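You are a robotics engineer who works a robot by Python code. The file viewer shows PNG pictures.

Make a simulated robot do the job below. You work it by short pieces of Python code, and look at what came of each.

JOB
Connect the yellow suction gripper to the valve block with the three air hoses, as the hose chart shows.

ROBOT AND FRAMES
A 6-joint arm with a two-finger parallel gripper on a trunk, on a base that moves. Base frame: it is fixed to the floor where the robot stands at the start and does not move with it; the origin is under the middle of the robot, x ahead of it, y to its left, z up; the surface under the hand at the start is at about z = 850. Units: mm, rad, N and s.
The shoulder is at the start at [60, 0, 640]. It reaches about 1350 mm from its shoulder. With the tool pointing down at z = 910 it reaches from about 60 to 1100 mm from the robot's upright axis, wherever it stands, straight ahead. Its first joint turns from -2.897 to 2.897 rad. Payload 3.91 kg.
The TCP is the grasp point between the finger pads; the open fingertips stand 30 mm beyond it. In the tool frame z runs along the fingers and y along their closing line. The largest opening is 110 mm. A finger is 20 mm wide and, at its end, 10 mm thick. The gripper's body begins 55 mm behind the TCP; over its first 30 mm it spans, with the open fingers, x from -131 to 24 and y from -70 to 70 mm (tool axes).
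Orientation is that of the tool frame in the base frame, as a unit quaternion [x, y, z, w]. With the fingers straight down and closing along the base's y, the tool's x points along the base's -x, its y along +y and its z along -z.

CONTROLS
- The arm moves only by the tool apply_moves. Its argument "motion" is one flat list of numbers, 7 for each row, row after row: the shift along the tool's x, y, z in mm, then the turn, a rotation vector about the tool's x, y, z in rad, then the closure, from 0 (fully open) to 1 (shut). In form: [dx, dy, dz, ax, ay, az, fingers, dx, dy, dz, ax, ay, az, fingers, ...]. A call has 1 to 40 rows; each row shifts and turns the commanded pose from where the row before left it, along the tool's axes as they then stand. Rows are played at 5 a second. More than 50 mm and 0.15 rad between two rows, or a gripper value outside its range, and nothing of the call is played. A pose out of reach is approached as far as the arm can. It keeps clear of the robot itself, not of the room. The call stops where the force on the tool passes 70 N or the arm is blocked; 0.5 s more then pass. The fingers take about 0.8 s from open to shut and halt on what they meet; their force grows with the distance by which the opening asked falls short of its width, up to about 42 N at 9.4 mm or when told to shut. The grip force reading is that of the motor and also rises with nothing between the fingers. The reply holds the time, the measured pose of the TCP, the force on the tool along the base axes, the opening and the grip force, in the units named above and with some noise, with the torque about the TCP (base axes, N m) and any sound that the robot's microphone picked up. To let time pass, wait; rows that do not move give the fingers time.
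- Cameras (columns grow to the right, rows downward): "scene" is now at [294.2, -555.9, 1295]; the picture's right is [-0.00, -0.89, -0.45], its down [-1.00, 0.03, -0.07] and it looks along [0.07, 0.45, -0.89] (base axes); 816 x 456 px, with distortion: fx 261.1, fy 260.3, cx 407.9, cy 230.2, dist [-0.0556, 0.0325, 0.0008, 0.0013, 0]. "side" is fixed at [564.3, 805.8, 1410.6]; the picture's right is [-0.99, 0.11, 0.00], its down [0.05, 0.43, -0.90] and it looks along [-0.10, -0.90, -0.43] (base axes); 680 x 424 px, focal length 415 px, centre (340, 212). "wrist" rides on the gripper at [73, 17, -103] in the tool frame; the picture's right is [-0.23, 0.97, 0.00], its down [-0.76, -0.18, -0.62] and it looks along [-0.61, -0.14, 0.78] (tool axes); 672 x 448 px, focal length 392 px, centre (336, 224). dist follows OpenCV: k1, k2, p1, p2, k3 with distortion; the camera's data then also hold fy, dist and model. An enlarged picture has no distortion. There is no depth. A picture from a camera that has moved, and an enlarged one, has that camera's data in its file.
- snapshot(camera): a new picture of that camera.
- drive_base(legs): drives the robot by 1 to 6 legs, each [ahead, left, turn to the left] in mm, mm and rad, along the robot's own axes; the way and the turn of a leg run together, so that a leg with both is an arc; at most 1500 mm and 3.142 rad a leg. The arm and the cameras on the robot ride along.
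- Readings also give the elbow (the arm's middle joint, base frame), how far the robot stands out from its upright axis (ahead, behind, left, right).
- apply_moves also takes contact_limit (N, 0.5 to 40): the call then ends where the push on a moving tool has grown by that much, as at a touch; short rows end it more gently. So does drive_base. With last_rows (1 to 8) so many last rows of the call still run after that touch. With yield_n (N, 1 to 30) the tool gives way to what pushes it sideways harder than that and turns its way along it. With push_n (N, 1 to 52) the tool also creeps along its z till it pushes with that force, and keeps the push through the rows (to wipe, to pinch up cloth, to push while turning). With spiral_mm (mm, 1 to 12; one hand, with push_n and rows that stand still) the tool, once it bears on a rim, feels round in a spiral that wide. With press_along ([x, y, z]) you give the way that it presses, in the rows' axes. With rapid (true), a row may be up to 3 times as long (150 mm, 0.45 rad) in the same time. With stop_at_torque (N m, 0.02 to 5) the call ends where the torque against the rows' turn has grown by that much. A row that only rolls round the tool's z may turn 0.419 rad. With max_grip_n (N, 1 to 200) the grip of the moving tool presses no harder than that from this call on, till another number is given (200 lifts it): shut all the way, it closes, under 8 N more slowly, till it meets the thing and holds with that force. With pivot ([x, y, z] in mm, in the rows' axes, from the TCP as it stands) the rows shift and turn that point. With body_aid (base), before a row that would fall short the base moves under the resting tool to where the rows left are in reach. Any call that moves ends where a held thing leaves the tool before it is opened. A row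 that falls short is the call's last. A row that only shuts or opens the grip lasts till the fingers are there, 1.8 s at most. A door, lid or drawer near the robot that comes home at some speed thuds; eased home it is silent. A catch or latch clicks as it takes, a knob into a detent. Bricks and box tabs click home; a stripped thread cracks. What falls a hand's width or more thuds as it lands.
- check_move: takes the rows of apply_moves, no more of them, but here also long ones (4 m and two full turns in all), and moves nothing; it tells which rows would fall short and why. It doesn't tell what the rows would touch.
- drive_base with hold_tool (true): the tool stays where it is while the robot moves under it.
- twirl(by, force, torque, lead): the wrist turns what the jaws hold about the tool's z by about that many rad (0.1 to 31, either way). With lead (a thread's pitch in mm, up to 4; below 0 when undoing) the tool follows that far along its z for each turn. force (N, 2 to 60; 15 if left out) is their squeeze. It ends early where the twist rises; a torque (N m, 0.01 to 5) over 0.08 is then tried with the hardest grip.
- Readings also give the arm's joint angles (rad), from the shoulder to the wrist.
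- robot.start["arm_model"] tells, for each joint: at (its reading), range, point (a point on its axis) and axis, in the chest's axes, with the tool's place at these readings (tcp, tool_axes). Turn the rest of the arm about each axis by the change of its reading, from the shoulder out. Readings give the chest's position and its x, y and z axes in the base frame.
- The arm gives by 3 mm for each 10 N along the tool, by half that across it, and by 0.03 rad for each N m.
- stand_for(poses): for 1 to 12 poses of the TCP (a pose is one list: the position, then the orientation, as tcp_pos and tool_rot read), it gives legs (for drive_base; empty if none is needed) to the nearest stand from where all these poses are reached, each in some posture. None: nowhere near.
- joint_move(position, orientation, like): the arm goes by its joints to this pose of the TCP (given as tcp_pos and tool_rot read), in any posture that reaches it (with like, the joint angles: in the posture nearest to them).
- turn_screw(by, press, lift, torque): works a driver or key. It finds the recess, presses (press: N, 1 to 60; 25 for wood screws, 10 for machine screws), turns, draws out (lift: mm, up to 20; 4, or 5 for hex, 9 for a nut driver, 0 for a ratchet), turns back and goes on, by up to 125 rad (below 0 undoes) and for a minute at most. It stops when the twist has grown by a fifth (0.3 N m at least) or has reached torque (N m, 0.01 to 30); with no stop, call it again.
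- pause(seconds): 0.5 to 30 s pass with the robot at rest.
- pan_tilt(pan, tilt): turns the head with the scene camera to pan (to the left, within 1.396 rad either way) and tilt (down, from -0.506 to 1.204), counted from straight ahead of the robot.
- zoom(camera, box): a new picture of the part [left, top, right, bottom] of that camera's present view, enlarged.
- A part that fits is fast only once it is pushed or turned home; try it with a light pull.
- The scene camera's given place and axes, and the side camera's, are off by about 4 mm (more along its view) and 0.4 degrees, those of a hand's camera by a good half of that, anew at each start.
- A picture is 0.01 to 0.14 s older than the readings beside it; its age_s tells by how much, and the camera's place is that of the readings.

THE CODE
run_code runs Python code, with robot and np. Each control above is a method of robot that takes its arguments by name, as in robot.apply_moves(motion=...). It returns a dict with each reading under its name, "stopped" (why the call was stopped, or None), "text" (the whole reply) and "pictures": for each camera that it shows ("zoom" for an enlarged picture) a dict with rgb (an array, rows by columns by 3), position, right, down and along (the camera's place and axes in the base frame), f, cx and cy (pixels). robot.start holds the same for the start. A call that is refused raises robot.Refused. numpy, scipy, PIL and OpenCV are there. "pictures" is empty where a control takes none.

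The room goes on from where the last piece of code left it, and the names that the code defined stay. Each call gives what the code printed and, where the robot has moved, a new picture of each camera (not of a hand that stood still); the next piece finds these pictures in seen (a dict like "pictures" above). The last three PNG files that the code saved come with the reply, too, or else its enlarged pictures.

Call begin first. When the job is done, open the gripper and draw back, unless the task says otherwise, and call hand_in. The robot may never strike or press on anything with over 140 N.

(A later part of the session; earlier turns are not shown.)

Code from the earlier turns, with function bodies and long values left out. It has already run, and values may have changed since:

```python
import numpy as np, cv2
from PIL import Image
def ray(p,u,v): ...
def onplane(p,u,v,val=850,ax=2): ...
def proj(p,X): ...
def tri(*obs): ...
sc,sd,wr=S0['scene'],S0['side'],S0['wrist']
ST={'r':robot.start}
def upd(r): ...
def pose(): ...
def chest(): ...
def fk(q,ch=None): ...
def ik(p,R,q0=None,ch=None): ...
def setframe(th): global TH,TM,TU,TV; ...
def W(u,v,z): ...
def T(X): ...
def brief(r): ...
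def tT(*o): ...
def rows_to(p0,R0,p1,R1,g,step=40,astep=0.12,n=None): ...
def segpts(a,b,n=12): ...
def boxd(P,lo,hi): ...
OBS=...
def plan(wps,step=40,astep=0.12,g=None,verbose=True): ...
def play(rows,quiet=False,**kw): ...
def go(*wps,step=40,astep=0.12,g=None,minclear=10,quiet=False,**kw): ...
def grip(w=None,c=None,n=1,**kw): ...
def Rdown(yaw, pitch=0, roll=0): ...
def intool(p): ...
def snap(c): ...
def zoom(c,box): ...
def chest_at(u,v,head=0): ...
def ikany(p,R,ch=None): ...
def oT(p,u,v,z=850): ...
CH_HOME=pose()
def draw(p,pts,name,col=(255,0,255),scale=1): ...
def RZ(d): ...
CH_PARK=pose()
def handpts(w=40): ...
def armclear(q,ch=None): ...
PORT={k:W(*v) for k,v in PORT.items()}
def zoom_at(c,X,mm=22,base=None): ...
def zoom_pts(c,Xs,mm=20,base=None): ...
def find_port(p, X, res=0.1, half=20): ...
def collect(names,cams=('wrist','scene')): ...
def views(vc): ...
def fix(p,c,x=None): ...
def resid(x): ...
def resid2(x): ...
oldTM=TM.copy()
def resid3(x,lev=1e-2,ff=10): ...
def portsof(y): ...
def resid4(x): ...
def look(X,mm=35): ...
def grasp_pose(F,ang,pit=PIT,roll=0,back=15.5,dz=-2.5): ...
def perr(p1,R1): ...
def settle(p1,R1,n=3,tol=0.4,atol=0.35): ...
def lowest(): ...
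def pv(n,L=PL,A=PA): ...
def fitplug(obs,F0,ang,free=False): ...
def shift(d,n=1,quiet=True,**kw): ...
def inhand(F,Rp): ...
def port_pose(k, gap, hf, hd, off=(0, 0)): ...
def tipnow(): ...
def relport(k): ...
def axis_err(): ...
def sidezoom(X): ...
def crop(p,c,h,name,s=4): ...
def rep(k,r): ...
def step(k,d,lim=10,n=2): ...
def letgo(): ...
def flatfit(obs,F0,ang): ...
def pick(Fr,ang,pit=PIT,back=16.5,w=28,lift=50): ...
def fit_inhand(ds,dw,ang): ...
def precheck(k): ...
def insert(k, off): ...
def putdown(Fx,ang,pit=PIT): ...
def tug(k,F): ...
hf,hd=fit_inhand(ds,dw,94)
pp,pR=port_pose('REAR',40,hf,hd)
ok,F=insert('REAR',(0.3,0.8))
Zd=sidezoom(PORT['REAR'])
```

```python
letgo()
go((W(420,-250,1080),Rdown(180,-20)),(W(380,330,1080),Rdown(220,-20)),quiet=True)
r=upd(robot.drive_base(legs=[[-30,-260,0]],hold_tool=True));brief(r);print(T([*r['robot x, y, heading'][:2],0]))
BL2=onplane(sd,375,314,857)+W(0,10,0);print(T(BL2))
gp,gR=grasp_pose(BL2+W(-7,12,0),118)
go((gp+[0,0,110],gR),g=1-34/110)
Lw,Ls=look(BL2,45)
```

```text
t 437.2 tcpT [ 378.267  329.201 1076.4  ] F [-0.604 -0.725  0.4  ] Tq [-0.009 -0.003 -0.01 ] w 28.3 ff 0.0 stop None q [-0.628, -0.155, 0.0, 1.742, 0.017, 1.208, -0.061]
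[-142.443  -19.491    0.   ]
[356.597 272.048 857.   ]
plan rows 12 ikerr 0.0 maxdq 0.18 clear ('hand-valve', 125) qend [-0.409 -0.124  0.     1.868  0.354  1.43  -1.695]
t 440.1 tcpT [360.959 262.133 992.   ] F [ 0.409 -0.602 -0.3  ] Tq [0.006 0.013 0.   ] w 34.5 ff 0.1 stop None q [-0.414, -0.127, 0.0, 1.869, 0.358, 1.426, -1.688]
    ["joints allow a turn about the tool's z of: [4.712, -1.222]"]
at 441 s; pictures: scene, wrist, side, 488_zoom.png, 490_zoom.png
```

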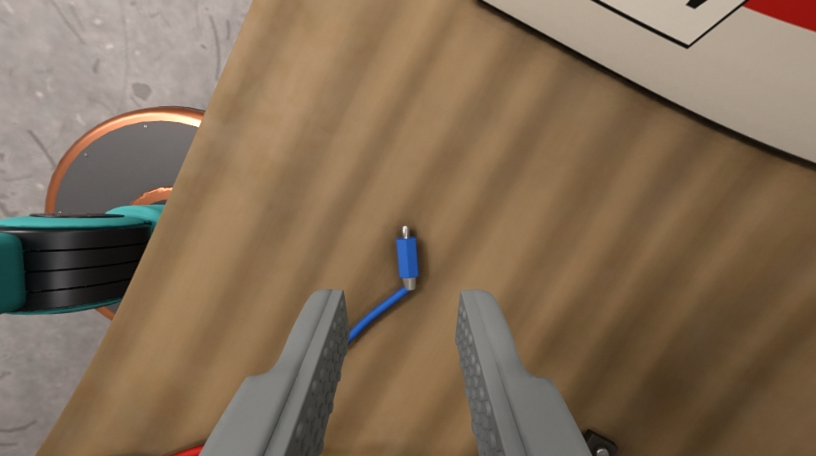

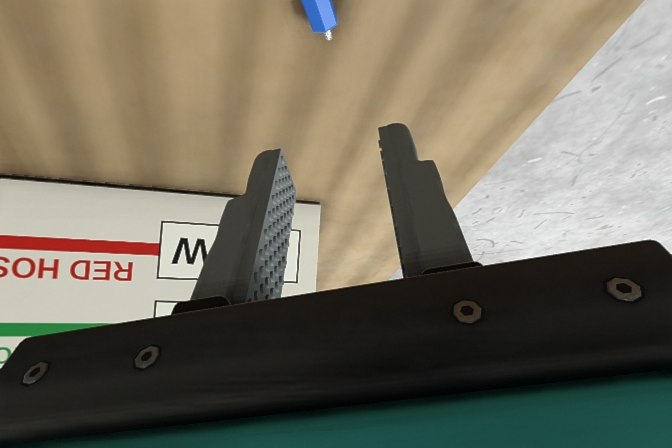

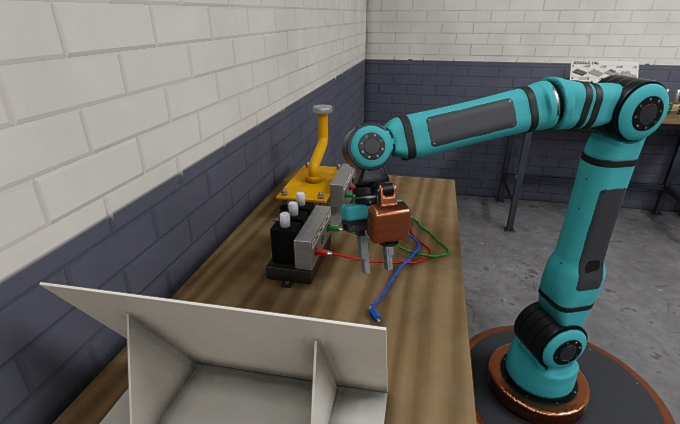

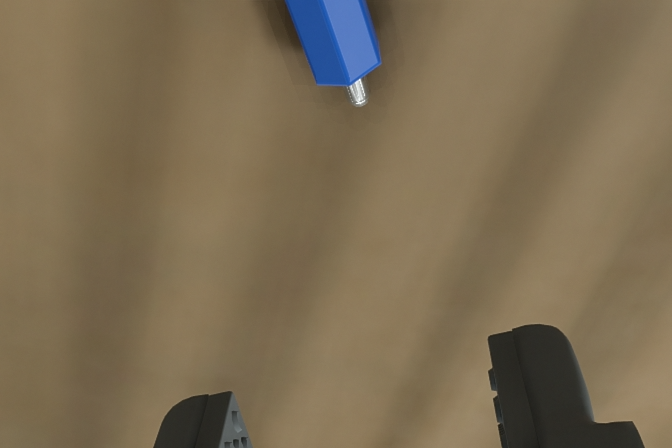

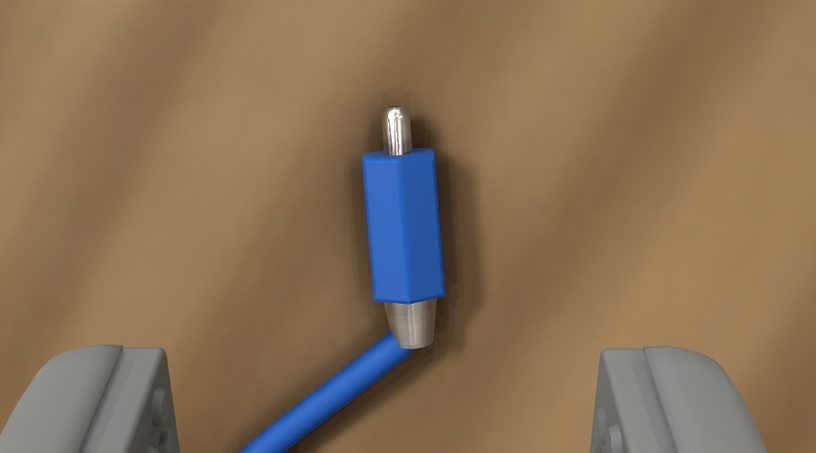

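```python
ds={'fT':(400,156),'fUL':(362,156),'fUR':(435,152),'rT':(409,304),'rUL':(373,300),'rUR':(445,296)}
dw={'fT':(348,86),'fUL':(381,64),'fUR':(316,84)}
F_,R_=fitplug([(Ls,ds),(Lw,dw)],BL2,120)
Fr,ang=flatfit([(Ls,ds),(Lw,dw)],F_,120)
gp,gR=grasp_pose(Fr,ang)
go((gp+[0,0,40],gR),g=1-30/110,step=20)
Lw,Ls=look(Fr-14*R_[:,0],34)
print([ (n,proj(Ls,Fr+TM@RZ(ang)@pv(n)).round(),proj(Lw,Fr+TM@RZ(ang)@pv(n)).round()) for n in ('fT','rT')])
```

```text
F [350.272 282.528 852.162] yaw,pitch,roll [121.191   4.526   1.631] L,A [28.004  7.005] rms 0.23
flat [350.222 282.476 857.   ] 121.67745237813811 rms 1.23
plan rows 4 ikerr 0.0 maxdq 0.06 clear ('hand-valve', 80) qend [-0.407 -0.096  0.     1.969  0.359  1.331 -1.802]
t 442.6 tcpT [364.142 259.18  922.   ] F [0.159 0.157 0.2  ] Tq [ 0.006 -0.019  0.   ] w 30.1 ff 0.0 stop None q [-0.412, -0.098, 0.0, 1.967, 0.351, 1.335, -1.798]
    ["joints allow a turn about the tool's z of: [4.712, -1.222]"]
[('fT', array([399., 134.]), array([353., 318.])), ('rT', array([398., 332.]), array([309., 174.]))]
at 443 s; pictures: scene, wrist, side, 495_zoom.png, 497_zoom.png
```

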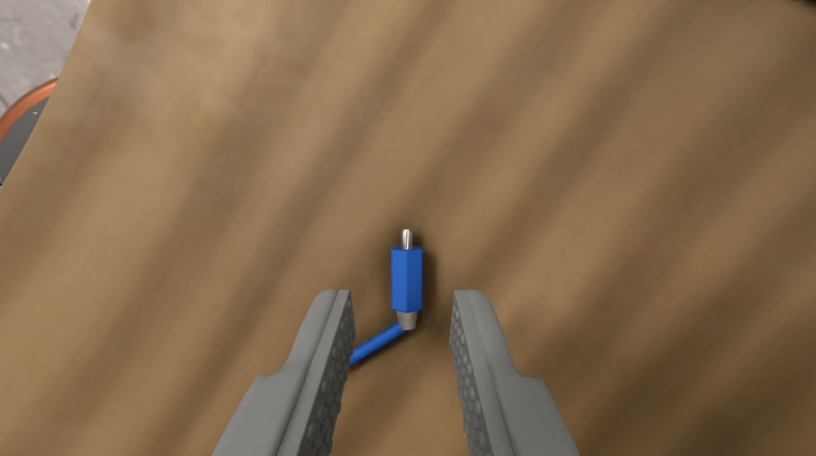

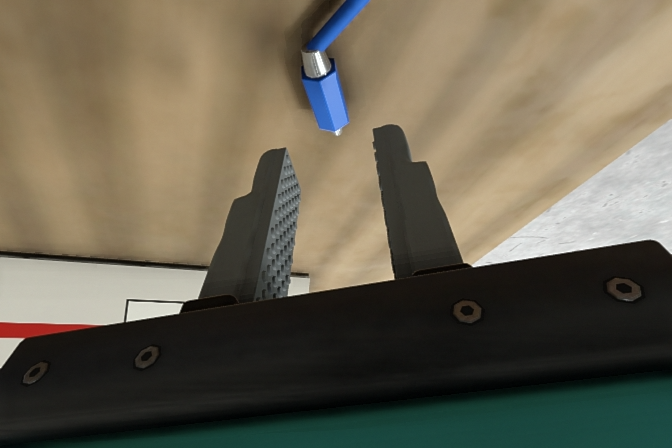

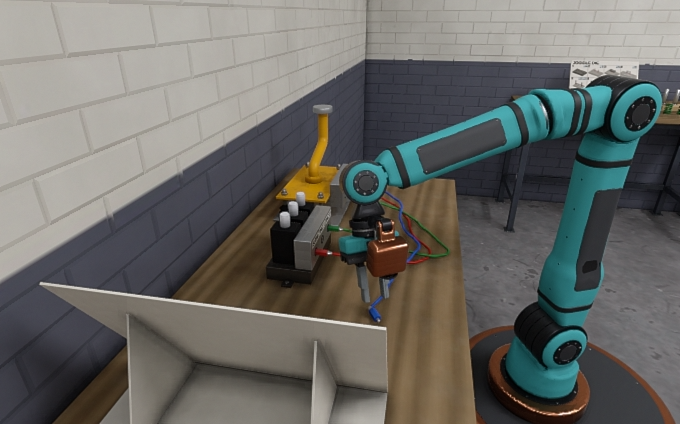

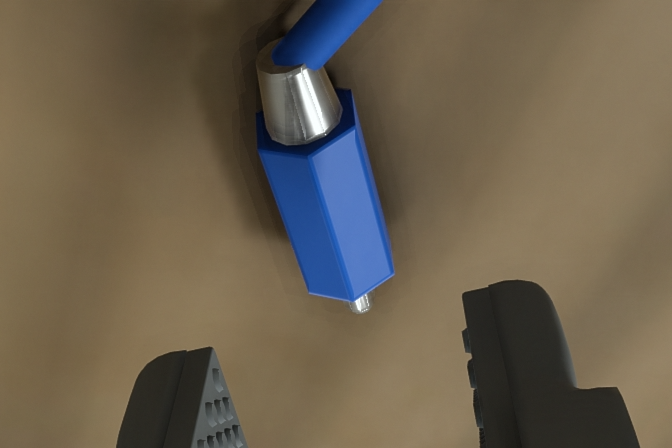

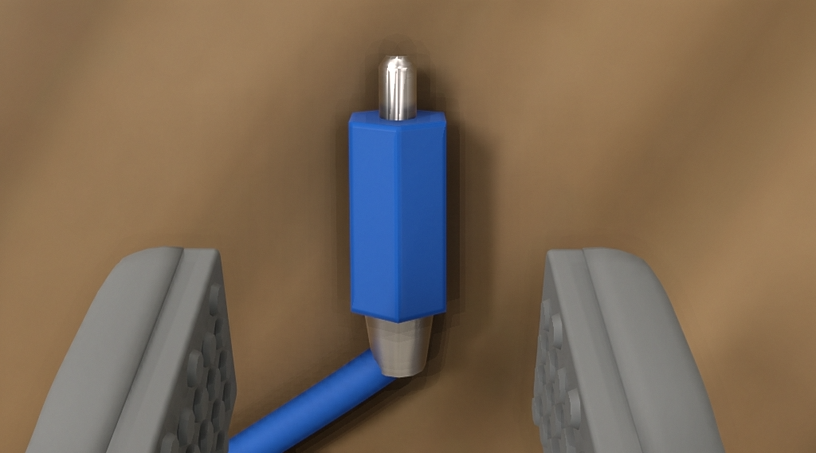

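```python
ds={'fT':(398,127),'fUL':(348,123),'fUR':(447,122),'rT':(399,323),'rUL':(351,313),'rUR':(447,313)}
dw={'fT':(353,301),'fUL':(395,274),'fUR':(308,293),'rT':(307,156),'rUR':(258,150),'rUL':(355,124),'rLL':(351,90),'rLR':(256,114)}
F_,R_=fitplug([(Ls,ds),(Lw,dw)],Fr,ang)
Fr,ang=flatfit([(Ls,ds),(Lw,dw)],F_,ang)
Lw,Ls=pick(Fr,ang,back=16)
```

```text
F [349.97  282.219 853.61 ] yaw,pitch,roll [122.382   0.155   0.094] L,A [28.011  7.005] rms 0.17
flat [350.269 281.499 857.   ] 122.24422634603596 rms 1.21
settle [-0.423 -0.202  0.409] [-0.303  0.108  0.108]
t 448.6 tcpT [364.869 259.209 882.9  ] F [0.38  0.125 0.6  ] Tq [ 0.028 -0.022 -0.01 ] w 28.1 ff 0.0 stop stopped in row 14: the force on the tool changed by as much as was asked; the commanded pose now lies on the row's line, as far along as the tool got q [-0.408, -0.08, 0.0, 2.028, 0.368, 1.262, -1.834]
    ["joints allow a turn about the tool's z of: [4.712, -1.047]", "stopped in row 14: the force on the tool changed by as much as was asked; the commanded pose now lies on the row's line, as far along as the tool got"]
lowest 851.2888341658481 (array([ 0.589, -0.08 ,  0.209]), array([ 0.154,  0.106, -0.17 ]))
t 450.0 tcpT [365.66  259.364 882.   ] F [-0.096 -0.347  0.1  ] Tq [-0.016  0.016  0.   ] w 14.5 ff 42.0 stop None q [-0.408, -0.079, 0.0, 2.026, 0.367, 1.265, -1.833]
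    ['mean force: [-0.32, -0.02, -0.02]', "joints allow a turn about the tool's z of: [4.712, -1.047]"]
t 451.5 tcpT [364.332 259.242 931.5  ] F [ 0.44  -0.697 -0.1  ] Tq [-0.006 -0.013  0.01 ] w 14.5 ff 42.1 stop None q [-0.408, -0.101, 0.0, 1.953, 0.358, 1.354, -1.798]
    ["joints allow a turn about the tool's z of: [4.712, -1.222]"]
at 452 s; pictures: scene, wrist, side, 508_zoom.png, 510_zoom.png
```

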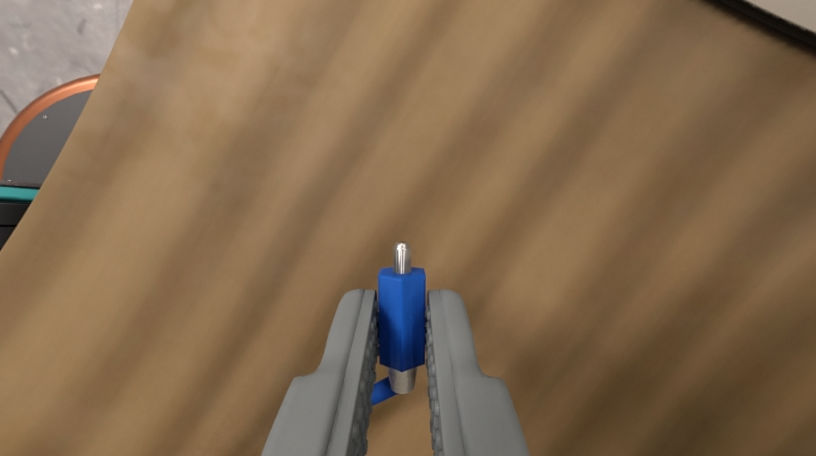

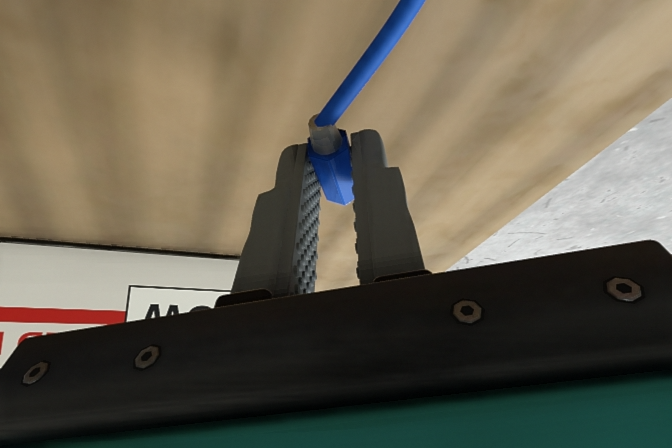

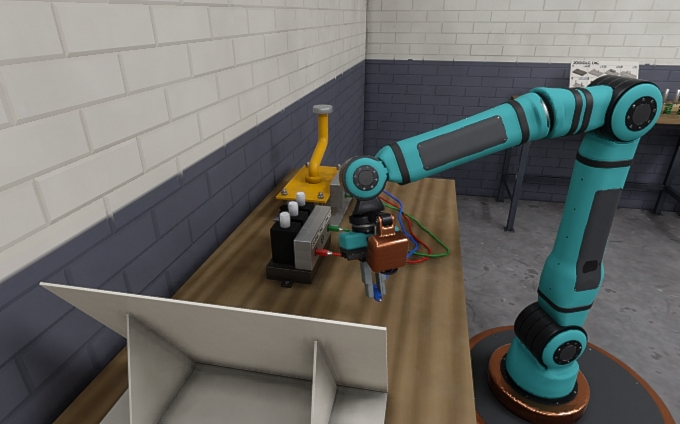

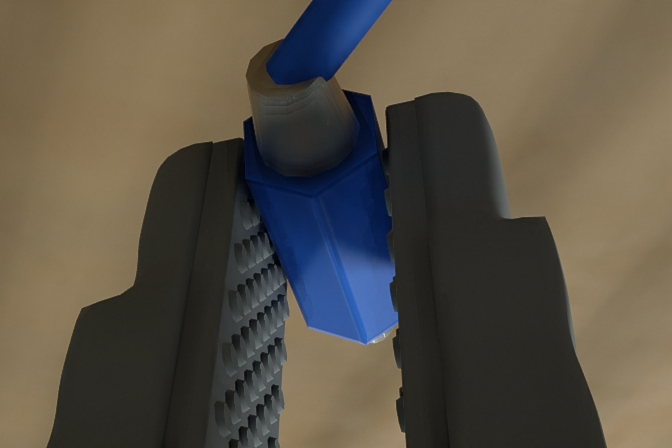

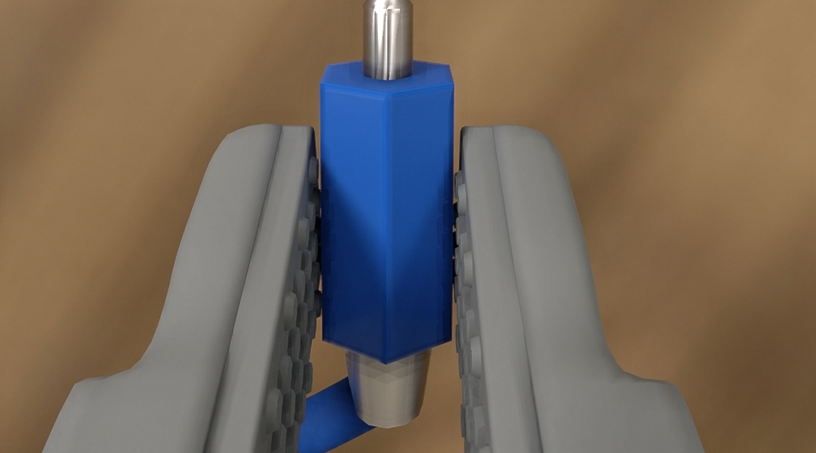

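```python
ds={'fT':(387,96),'fUL':(320,84),'fUR':(454,84),'fLL':(328,65),'fLR':(449,64),'rT':(386,365),'rUL':(322,340),'rUR':(451,340)}
dw={'fT':(366,344),'fUR':(308,327),'rT':(314,196),'rUR':(246,180),'rLR':(244,121),'rLL':(370,95),'rUL':(377,152)}
hf,hd=fit_inhand(ds,dw,122)
pp,pR=port_pose('VAC1',40,hf,hd);print(T(pp))
r=go((W(385,220,985),Rdown(255,-20)),(W(425,130,1000),Rdown(200,-20)),(pp+W(0,0,45),pR),(pp+W(-3,0,4),pR),(pp,pR),step=15,astep=0.08)
Zs,Zw,Zd=precheck('VAC1')
```

```text
F [348.993 282.472 906.09 ] yaw,pitch,roll [121.858  -0.16    0.985] L,A [28.001  6.996] rms 0.06
in hand: F [-17.427   0.738  33.282] dir [-0.939 -0.001  0.343] pitch 20.0
F [349.658 281.098 905.789] yaw,pitch,roll [121.994   0.182   0.396] L,A [28.     6.999] rms 0.05
in hand: F [-15.898   0.898  33.041] dir [-0.937  0.001  0.348] pitch 20.4
F [349.219 282.063 904.98 ] yaw,pitch,roll [122.      0.065   0.524] L,A [28.01   7.007] rms 0.13
in hand: F [-16.605   0.757  34.162] dir [-0.938  0.001  0.347] pitch 20.3
[446.624  87.812 941.017]
plan rows 32 ikerr 0.0 maxdq 0.14 clear ('hand-valve', 33) qend [-0.206 -0.205  0.     2.036 -0.088  0.964  0.256]
t 459.0 tcpT [445.657  87.243 942.5  ] F [-1.644  0.196 -0.1  ] Tq [-0.003  0.009 -0.02 ] w 14.5 ff 42.0 stop None q [-0.208, -0.208, 0.0, 2.035, -0.086, 0.965, 0.255]
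    ["joints allow a turn about the tool's z of: [2.618, -3.142]"]
rel by readings [-31.779  -0.337   1.467] [ 0.145 -0.025]
scene pred port [388.236  29.78 ] tip [389.804 309.079]
s.png origin 266 151 scale 5
side pred port [177.981 293.076] tip [558.821 315.635] px/mm 12.265333769307835
at 459 s; pictures: scene, wrist, side, s.png, h.png
```

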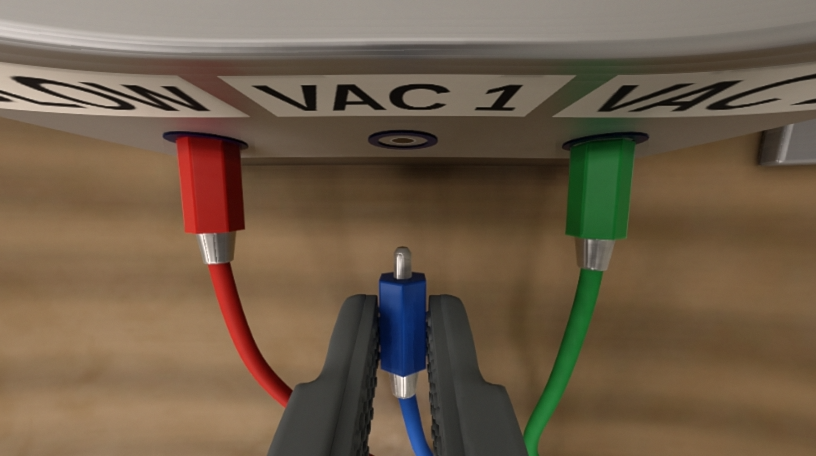

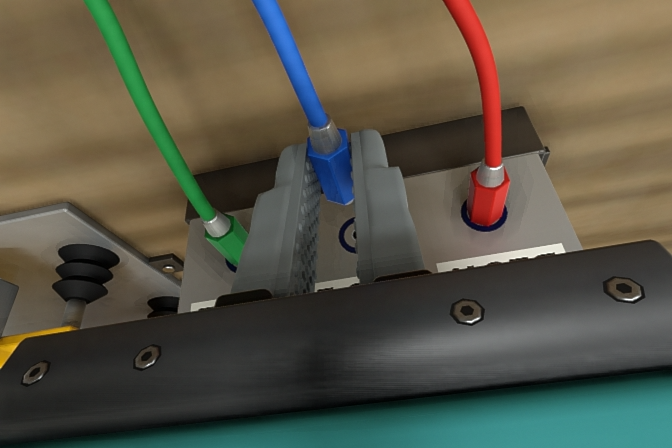

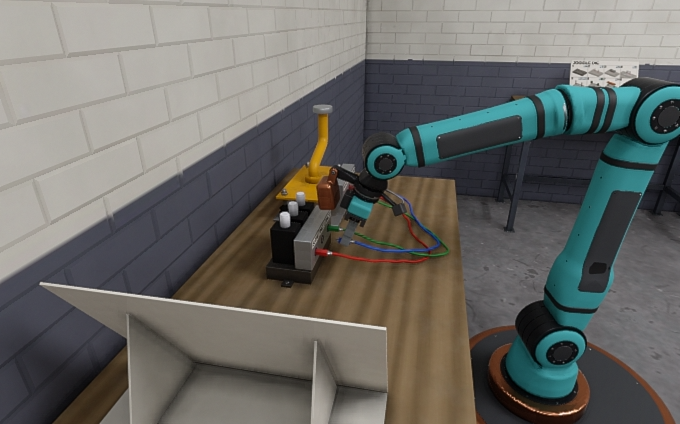

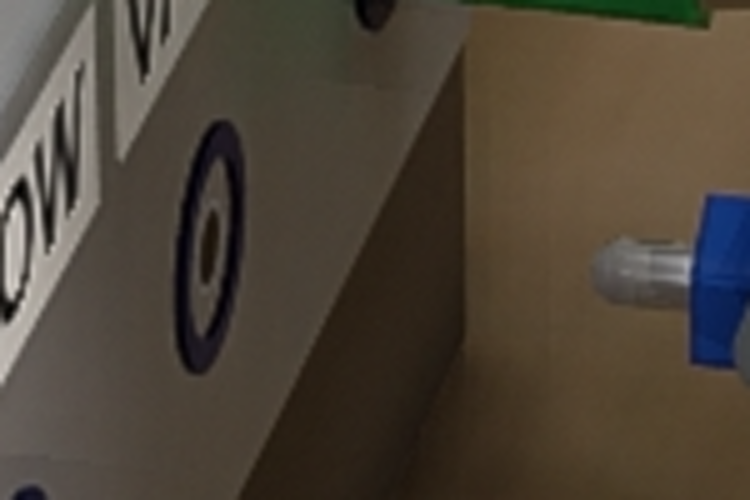

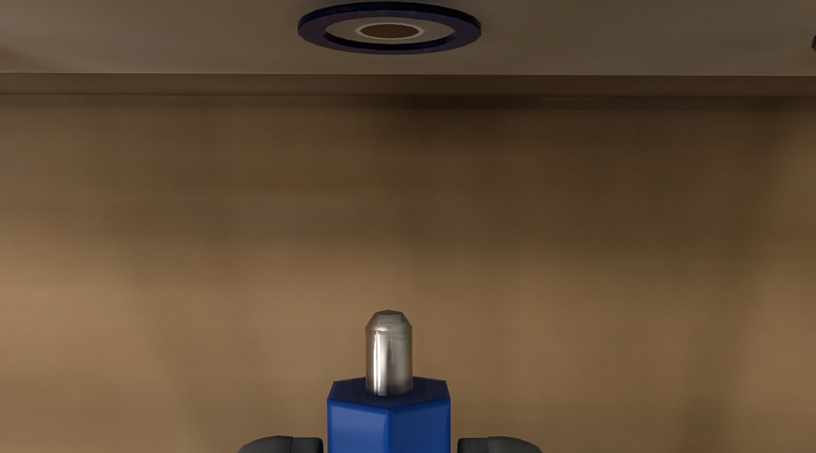

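```python
ok,F=insert('VAC1',(0.0,1.4));print(ok)
Zd=sidezoom(PORT['VAC1']);crop(Zd,proj(Zd,PORT['VAC1'])+[20,-8],50,'s.png',5)
if ok: held=tug('VAC1',F)
```

```text
want [-0.337  0.067] now [-5.342 -0.377 -0.433]
rel [-0.8 -0.4 -0.9] F [-0.2 -0.1 -0.2] w 14.5 []
rel [ 1.  -0.3 -0.2] F [-0.1 -0.5 -0.3] w 14.5 []
rel [ 2.1 -0.1 -1.5] F [-1.3 -1.1 -2. ] w 14.5 []
rel [ 3.6 -0.1 -0.2] F [-3.8 -1.4 -3.2] w 14.5 []
rel [ 5.1 -0.3 -1.7] F [-6.6 -1.2 -1.8] w 14.5 []
rel [5.5 0.4 0.2] F [-9.2 -0.7 -1.1] w 14.5 []
rel [ 6.9 -0.2 -0.9] F [-12.2  -1.   -1. ] w 14.5 []
rel [ 9.  -0.1 -0.7] F [-10.1  -0.8  -1. ] w 14.5 []
rel [10.6 -0.3 -0.1] F [-9.9 -0.9  0.2] w 14.5 ['heard: snap']
rel [10.6  0.3 -1.8] F [-14.8  -0.4  -0. ] w 14.5 []
rel [10.7  0.4 -1.9] F [-20.3  -0.7  -0.3] w 14.5 []
True
s.png origin 246 151 scale 5
rel [10.7  0.4 -1.9] F [-17.2  -0.7  -0.1] w 14.5 []
rel [10.7  0.4 -1.8] F [-8.3 -0.3 -0.3] w 14.5 []
rel [10.6  0.4 -1.9] F [-3.4 -0.4 -0.1] w 14.5 []
rel [10.7  0.4 -1.8] F [ 0.1 -0.9  0.4] w 14.5 []
rel [10.7  0.5 -1.8] F [ 4.  -0.9  0.4] w 14.5 []
HELD
rel [10.6  0.3 -1.9] F [ 1.4 -0.9  0.7] w 14.5 []
at 482 s; pictures: scene, wrist, side, s.png
```

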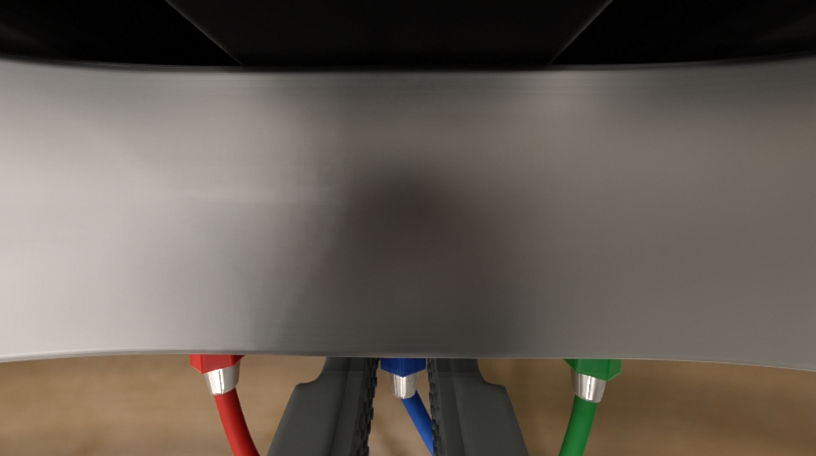

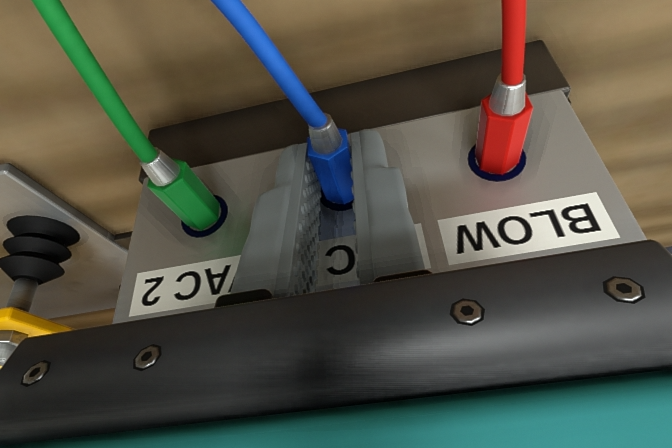

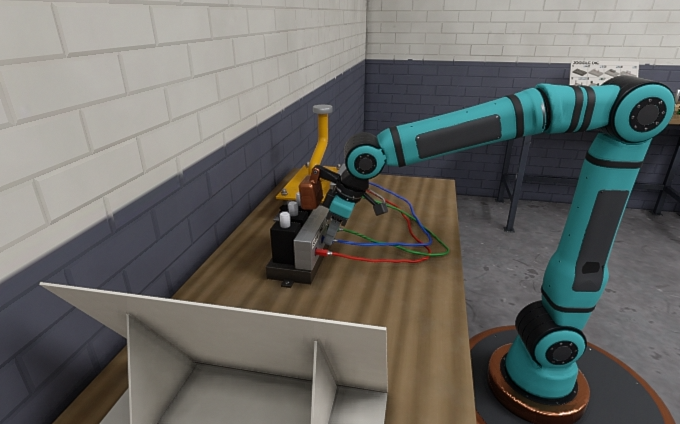

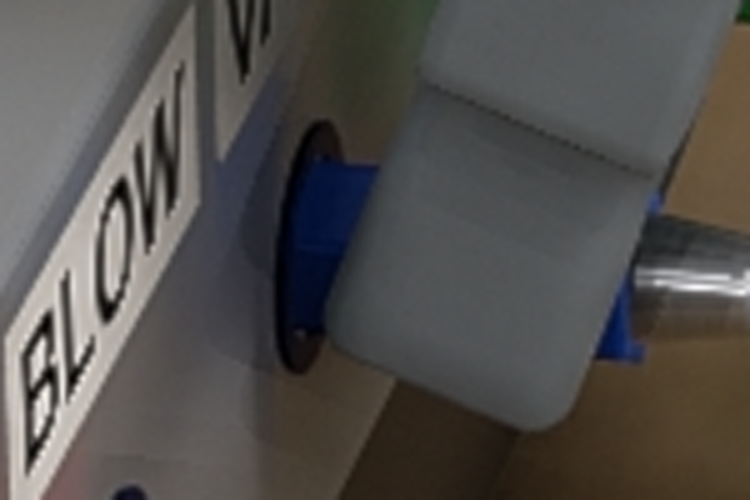

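```python
letgo()
go((W(300,-80,1150),Rdown(180,-28)),g=0.0)
C1=fix(snap('scene'),'scene')
Zd=zoom('side',[280,160,480,290])
def chart_pts(p,R):
    # chart outline from the gripping pose
    p0,R0=CH_HOME;out=[]
    O=lambda u,v,z: oldTM@np.array([u,v,z])
    segs=[((287,-292,855),(288,127,855)),((288,127,855),(480,126,855)),((480,126,855),(478,-293,855)),((478,-293,855),(287,-292,855)),((468,44,856),(295,44,856)),((468,-211,856),(295,-211,856))]
    for a,b in segs: out+=[p+R@R0.T@(X-p0) for X in segpts(O(*a),O(*b),40)]
    return out
draw(C1,chart_pts(*CH_HOME),'c1.png',scale=1.5)
```

```text
plan rows 7 ikerr 0.0 maxdq 0.11 clear ('hand-sil', 128) qend [ 0.245 -0.49   0.     1.877  0.116  1.279 -0.239]
t 487.2 tcpT [ 299.788  -80.231 1148.3  ] F [-0.352 -1.169  0.2  ] Tq [-0.013  0.006  0.   ] w 110.1 ff 0.1 stop None q [0.236, -0.492, 0.0, 1.876, 0.112, 1.279, -0.234]
    ["joints allow a turn about the tool's z of: [3.142, -2.793]"]
at 487 s; pictures: scene, wrist, side, c1.png
```

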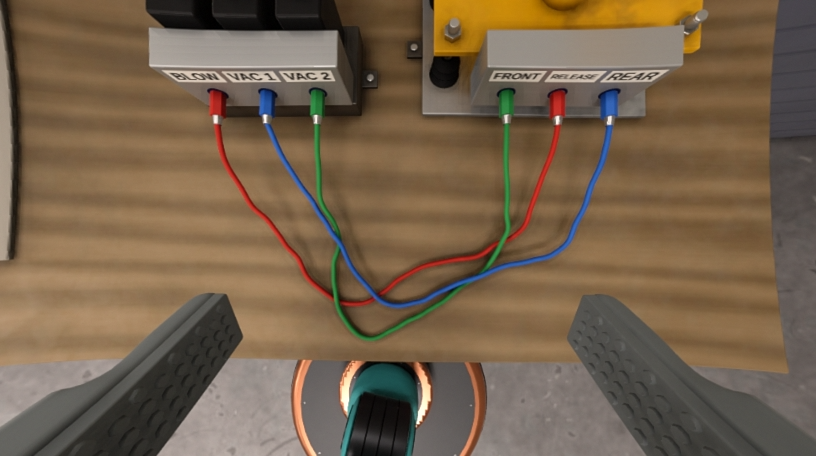

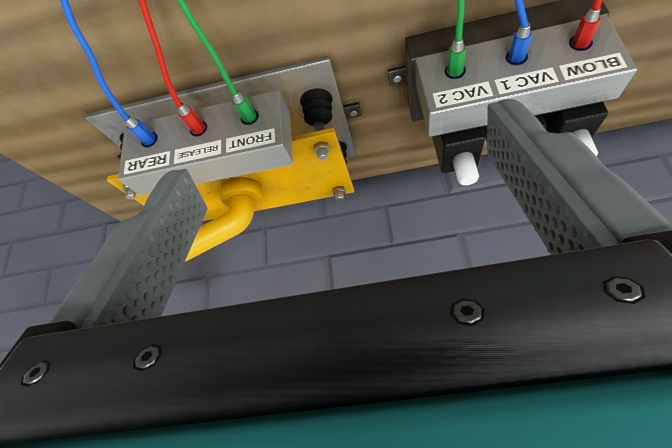

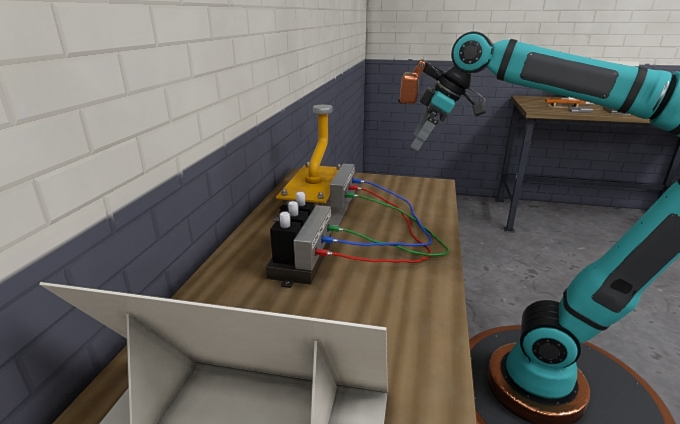

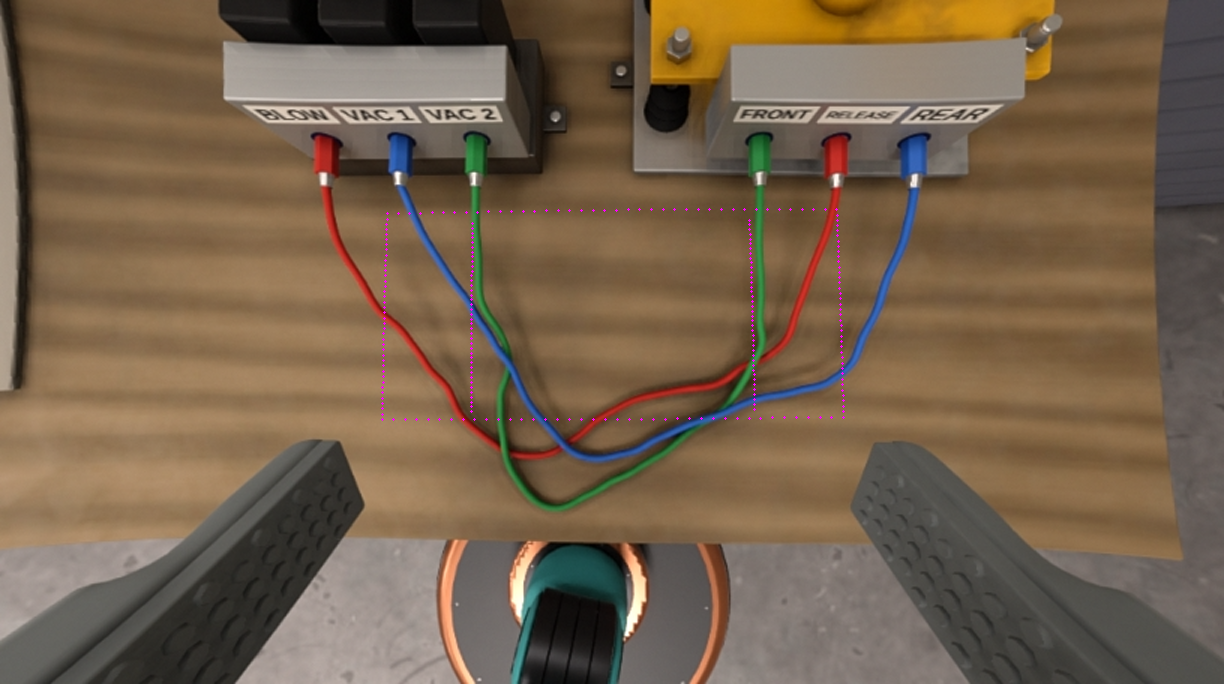

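```python
print('green apex',oT(C1,371,340,853),'red',oT(C1,355,305,853),'table edge',oT(C1,400,359))
go((W(400,-400,1220),Rdown(180,-10)),g=0.5,quiet=True)
b=T([*ST['r']['robot x, y, heading'][:2],0]);hd_=ST['r']['robot x, y, heading'][2]
def drive_to(u,v,**kw):
    x,y,h=ST['r']['robot x, y, heading'];d=W(u,v,0)[:2]-[x,y];c,s_=np.cos(h),np.sin(h)
    r=upd(robot.drive_base(legs=[[float(c*d[0]+s_*d[1]),float(-s_*d[0]+c*d[1]),0]],**kw));brief(r);print('base',T([*r['robot x, y, heading'][:2],0]));return r
drive_to(-196,0);drive_to(-196,800)
pk,Rk=CH_PARK
go((W(450,560,1225),Rdown(180,-15,10)),(pk-85*Rk[:,2],Rk))
```

```text
green apex [205.737 -29.648 853.   ] red [252.722  -7.581 853.   ] table edge [179.278 -68.849 850.   ]
t 491.3 tcpT [ 346.995 -380.835 1220.8  ] F [ 0.726 -0.287  0.9  ] Tq [ 0.006 -0.019  0.01 ] w 55.5 ff 0.0 stop None q [0.724, 0.042, 0.0, 1.25, 0.113, 1.712, -0.689]
base [-195.39     2.251    0.   ]
t 495.7 tcpT [ 345.885  418.03  1221.4  ] F [-0.887 -0.502  0.5  ] Tq [-0.006 -0.013  0.   ] w 55.5 ff 0.1 stop None q [0.726, 0.042, 0.0, 1.25, 0.113, 1.712, -0.689]
base [-193.991  803.731    0.   ]
plan rows 9 ikerr 0.0 maxdq 0.14 clear ('hand-chart4', 73) qend [ 0.154 -0.091  0.     1.566 -0.432  1.139 -0.204]
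t 498.8 tcpT [ 482.188  638.257 1171.5  ] F [-0.319 -0.631 -1.   ] Tq [ 0.044 -0.038  0.02 ] w 55.5 ff 0.1 stop None q [0.152, -0.096, 0.0, 1.569, -0.428, 1.136, -0.206]
    ["joints allow a turn about the tool's z of: [3.142, -2.793]"]
at 499 s; pictures: scene, wrist, side
```

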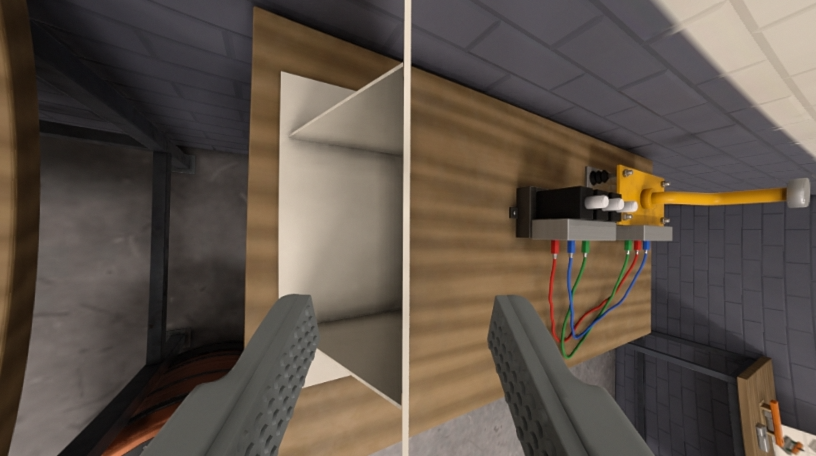

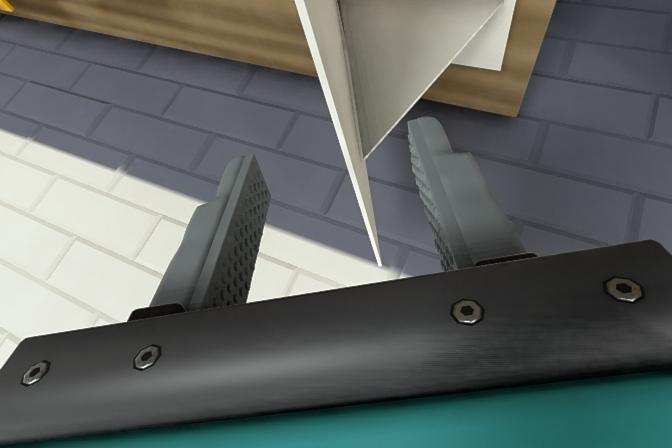

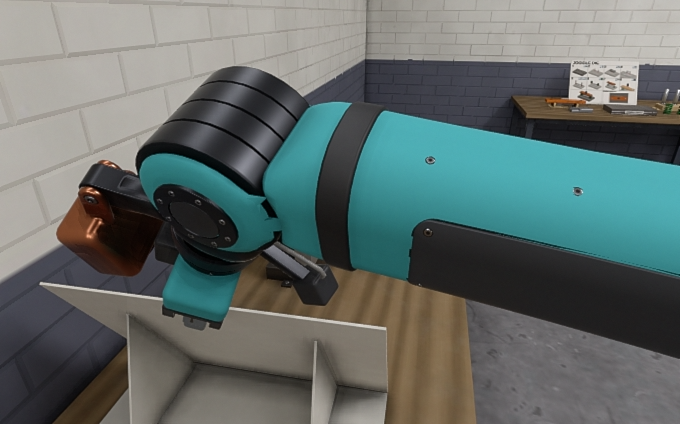

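```python
for k in list(OBS):
    if k.startswith('chart'): OBS.pop(k)
r=go((pk,Rk),step=20,contact_limit=6)
assert not r['stopped']
settle(pk,Rk,n=1,tol=0.8)
grip(w=14,n=2,quiet=True);grip(c=1.0,n=1)
pg,Rg=pose();print('grip error',perr(pk,Rk))
Image.fromarray(snap('wrist')['rgb']).save('g.png')
r=go((pg+[0,0,12],Rg),step=3,contact_limit=12)
r=go((pg+[0,0,48],Rg),step=10)
upd(robot.pause(seconds=0.8));print(ST['r']['text'].split('\n')[-1])
RH=CH_HOME[1]
r=go((W(495,560,1153),RZ(60)@RH),(W(455,508,1153),RZ(30)@RH),(W(370,425,1153),RH),step=25,astep=0.08)
```

```text
plan rows 5 ikerr 0.0 maxdq 0.07 clear ('upper-table', 223) qend [ 0.21  -0.032  0.     1.628 -0.428  1.006 -0.206]
t 502.7 tcpT [ 521.15   598.544 1105.4  ] F [ 0.506  0.061 -0.1  ] Tq [0.009 0.003 0.   ] w 55.5 ff 0.0 stop None q [0.204, -0.035, 0.0, 1.63, -0.44, 1.007, -0.194]
    ["joints allow a turn about the tool's z of: [3.142, -2.793]"]
settle [ 0.537 -0.034 -2.7  ] [ 0.167  0.474 -0.189]
t 505.3 tcpT [ 520.964  599.43  1102.6  ] F [-0.382 -0.757  1.7  ] Tq [ 0.022 -0.098 -0.02 ] w 2.7 ff 41.9 stop None q [0.206, -0.035, 0.0, 1.628, -0.433, 1.014, -0.199]
    ['mean force: [-0.4, -0.33, 0.78]', "joints allow a turn about the tool's z of: [3.142, -2.793]"]
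grip error (array([ 0.505, -0.255, -2.4  ]), array([ 0.215,  0.264, -0.124]))
plan rows 4 ikerr 0.0 maxdq 0.02 clear ('upper-table', 222) qend [ 0.21  -0.029  0.     1.605 -0.42   1.029 -0.216]
t 506.5 tcpT [ 521.22   600.252 1116.8  ] F [-0.282  0.539 -2.8  ] Tq [ 0.18  -0.004  0.05 ] w 2.7 ff 42.2 stop None q [0.206, -0.033, 0.0, 1.604, -0.424, 1.035, -0.209]
    ["joints allow a turn about the tool's z of: [3.142, -2.793]"]
plan rows 4 ikerr 0.0 maxdq 0.07 clear ('upper-table', 221) qend [ 0.211 -0.023  0.     1.533 -0.405  1.089 -0.247]
t 507.7 tcpT [ 519.541  599.278 1151.6  ] F [-0.001 -0.316 -2.2  ] Tq [0.133 0.012 0.   ] w 2.7 ff 41.5 stop None q [0.208, -0.028, 0.0, 1.534, -0.408, 1.093, -0.243]
    ["joints allow a turn about the tool's z of: [3.142, -2.618]"]
head pan, tilt: [0.0, 0.452]
plan rows 21 ikerr 0.0 maxdq 0.13 clear ('upper-table', 189) qend [ 0.468  0.127  0.     1.359 -0.651  1.852  0.858]
t 514.1 tcpT [ 371.052  425.047 1153.5  ] F [-0.311  1.266 -2.7  ] Tq [ 0.003 -0.168  0.02 ] w 2.7 ff 42.3 stop None q [0.463, 0.119, 0.0, 1.365, -0.651, 1.85, 0.867]
    ["joints allow a turn about the tool's z of: [1.745, -3.491]"]
at 514 s; pictures: scene, wrist, side, g.png
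```

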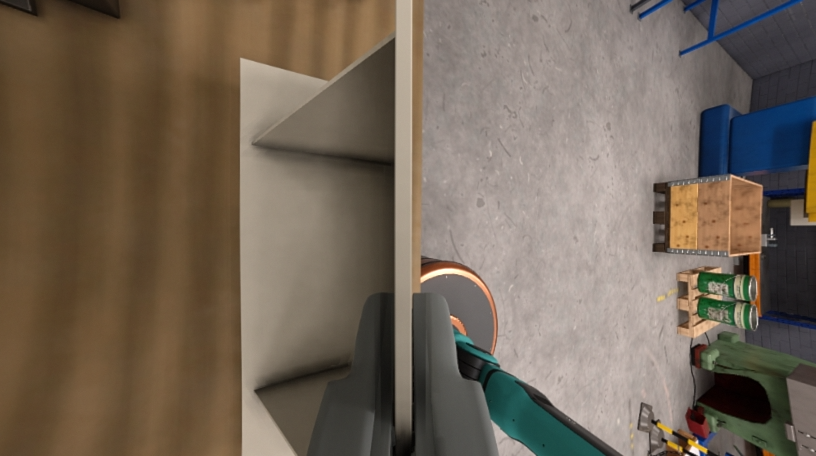

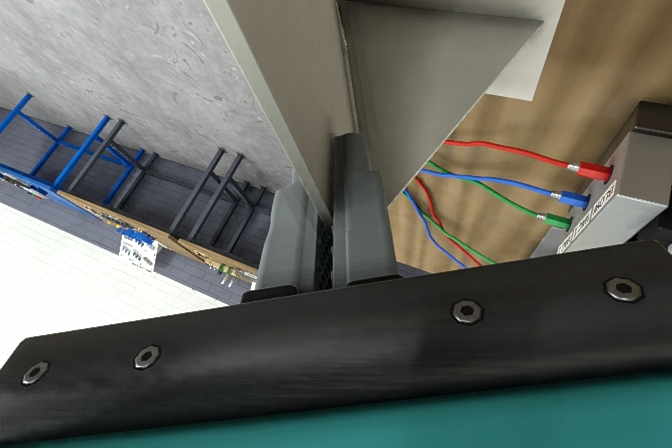

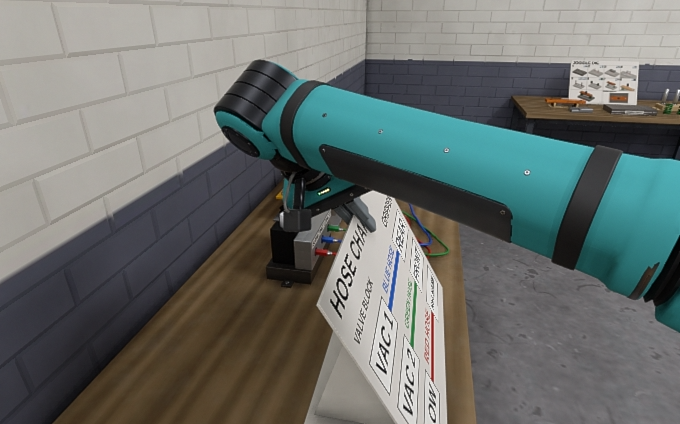

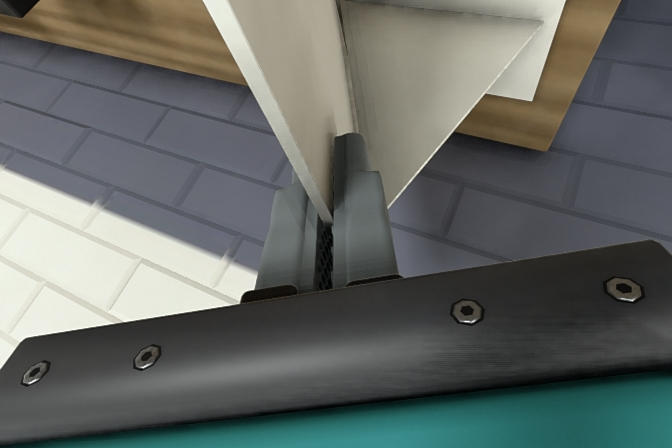

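```python
O=lambda u,v,z: oldTM@np.array([u,v,z])
CHP=np.array([O(288+150*t,v,857+261*t) for t in np.linspace(0,1,6) for v in np.linspace(-292,127,12)])
CHP=(CHP-CH_HOME[0])@CH_HOME[1]
def chartclear(q,ch=None):
    p,R,pts=fk(q,ch);P=CHP@R.T+p;out=[]
    for a,b,rad in [(pts[1],pts[3],68),(pts[3],pts[4],70),(pts[4],pts[5],58)]:
        S=segpts(a,b,25);out.append(round(np.linalg.norm(P[:,None]-S[None],axis=2).min()-rad))
    return out
print(T(CH_HOME[0]))
ch=chest_at(-240,330)
for u,z in [(140,1153),(140,1104),(270,1104),(400,1104),(432,1104)]:
    q,e=ikany(W(u,-73,z),RH,ch);print(u,z,q,round(e,1),armclear(q,ch),chartclear(q,ch))
q,e=ik(W(186,400,1153),RH);print(q,e,chartclear(q))
```

```text
[ 432.981  -72.942 1104.7  ]
140 1153 [ 0.656 -0.118  0.     1.631 -0.668  1.712  0.713] 0.0 ('upper-table', 285) [206, 193, 82]
140 1104 [ 0.656 -0.126  0.     1.728 -0.662  1.641  0.769] 0.0 ('hand-table', 252) [206, 211, 93]
270 1104 [ 0.529  0.056  0.     1.537 -0.648  1.725  0.865] 0.0 ('hand-valve', 211) [262, 218, 92]
400 1104 [ 0.441  0.26   0.     1.282 -0.64   1.819  0.905] 0.0 ('hand-sil', 137) [310, 215, 86]
432 1104 [ 0.423  0.315  0.     1.206 -0.64   1.847  0.907] 0.0 ('hand-sil', 118) [317, 213, 84]
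[ 0.667 -0.121  0.     1.629 -0.667  1.712  0.712] 4.655567517804179e-13 [206, 193, 82]
at 514 s; pictures: none, as the robot has not moved
```

```python
r=go((W(190,402,1155),RH),step=20)
drive_to(-240,804);drive_to(-240,330)
r=go((W(140,-73,1150),RH),(W(140,-73,1122),RH),step=10)
Zd=zoom('side',[280,130,520,330])
```

```text
plan rows 10 ikerr 0.0 maxdq 0.07 clear ('upper-table', 205) qend [ 0.659 -0.117  0.     1.621 -0.667  1.719  0.715]
t 516.7 tcpT [ 188.882  403.434 1153.4  ] F [ 0.438 -1.33  -2.2  ] Tq [ 0.025 -0.171  0.01 ] w 2.7 ff 41.9 stop None q [0.656, -0.119, 0.0, 1.623, -0.667, 1.726, 0.712]
    ["joints allow a turn about the tool's z of: [2.269, -3.665]"]
t 517.7 tcpT [ 145.083  403.131 1153.7  ] F [ 0.791  0.155 -2.3  ] Tq [-0.001 -0.158  0.01 ] w 2.7 ff 41.8 stop None q [0.654, -0.117, 0.0, 1.621, -0.667, 1.728, 0.714]
base [-242.841  805.662    0.   ]
t 520.5 tcpT [ 147.022  -70.905 1156.1  ] F [ 0.063 -0.19  -3.   ] Tq [-0.01  -0.161 -0.01 ] w 2.7 ff 41.2 stop None q [0.654, -0.12, 0.0, 1.623, -0.667, 1.728, 0.716]
base [-237.575  325.351    0.   ]
plan rows 4 ikerr 0.0 maxdq 0.06 clear ('hand-table', 270) qend [ 0.666 -0.129  0.     1.696 -0.663  1.668  0.748]
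t 521.9 tcpT [ 139.052  -71.317 1120.6  ] F [-0.349 -0.22  -2.4  ] Tq [ 0.022 -0.13   0.02 ] w 2.7 ff 42.0 stop None q [0.665, -0.136, 0.0, 1.7, -0.665, 1.667, 0.75]
    ["joints allow a turn about the tool's z of: [2.269, -3.665]"]
at 522 s; pictures: scene, wrist, side, 563_zoom.png
```

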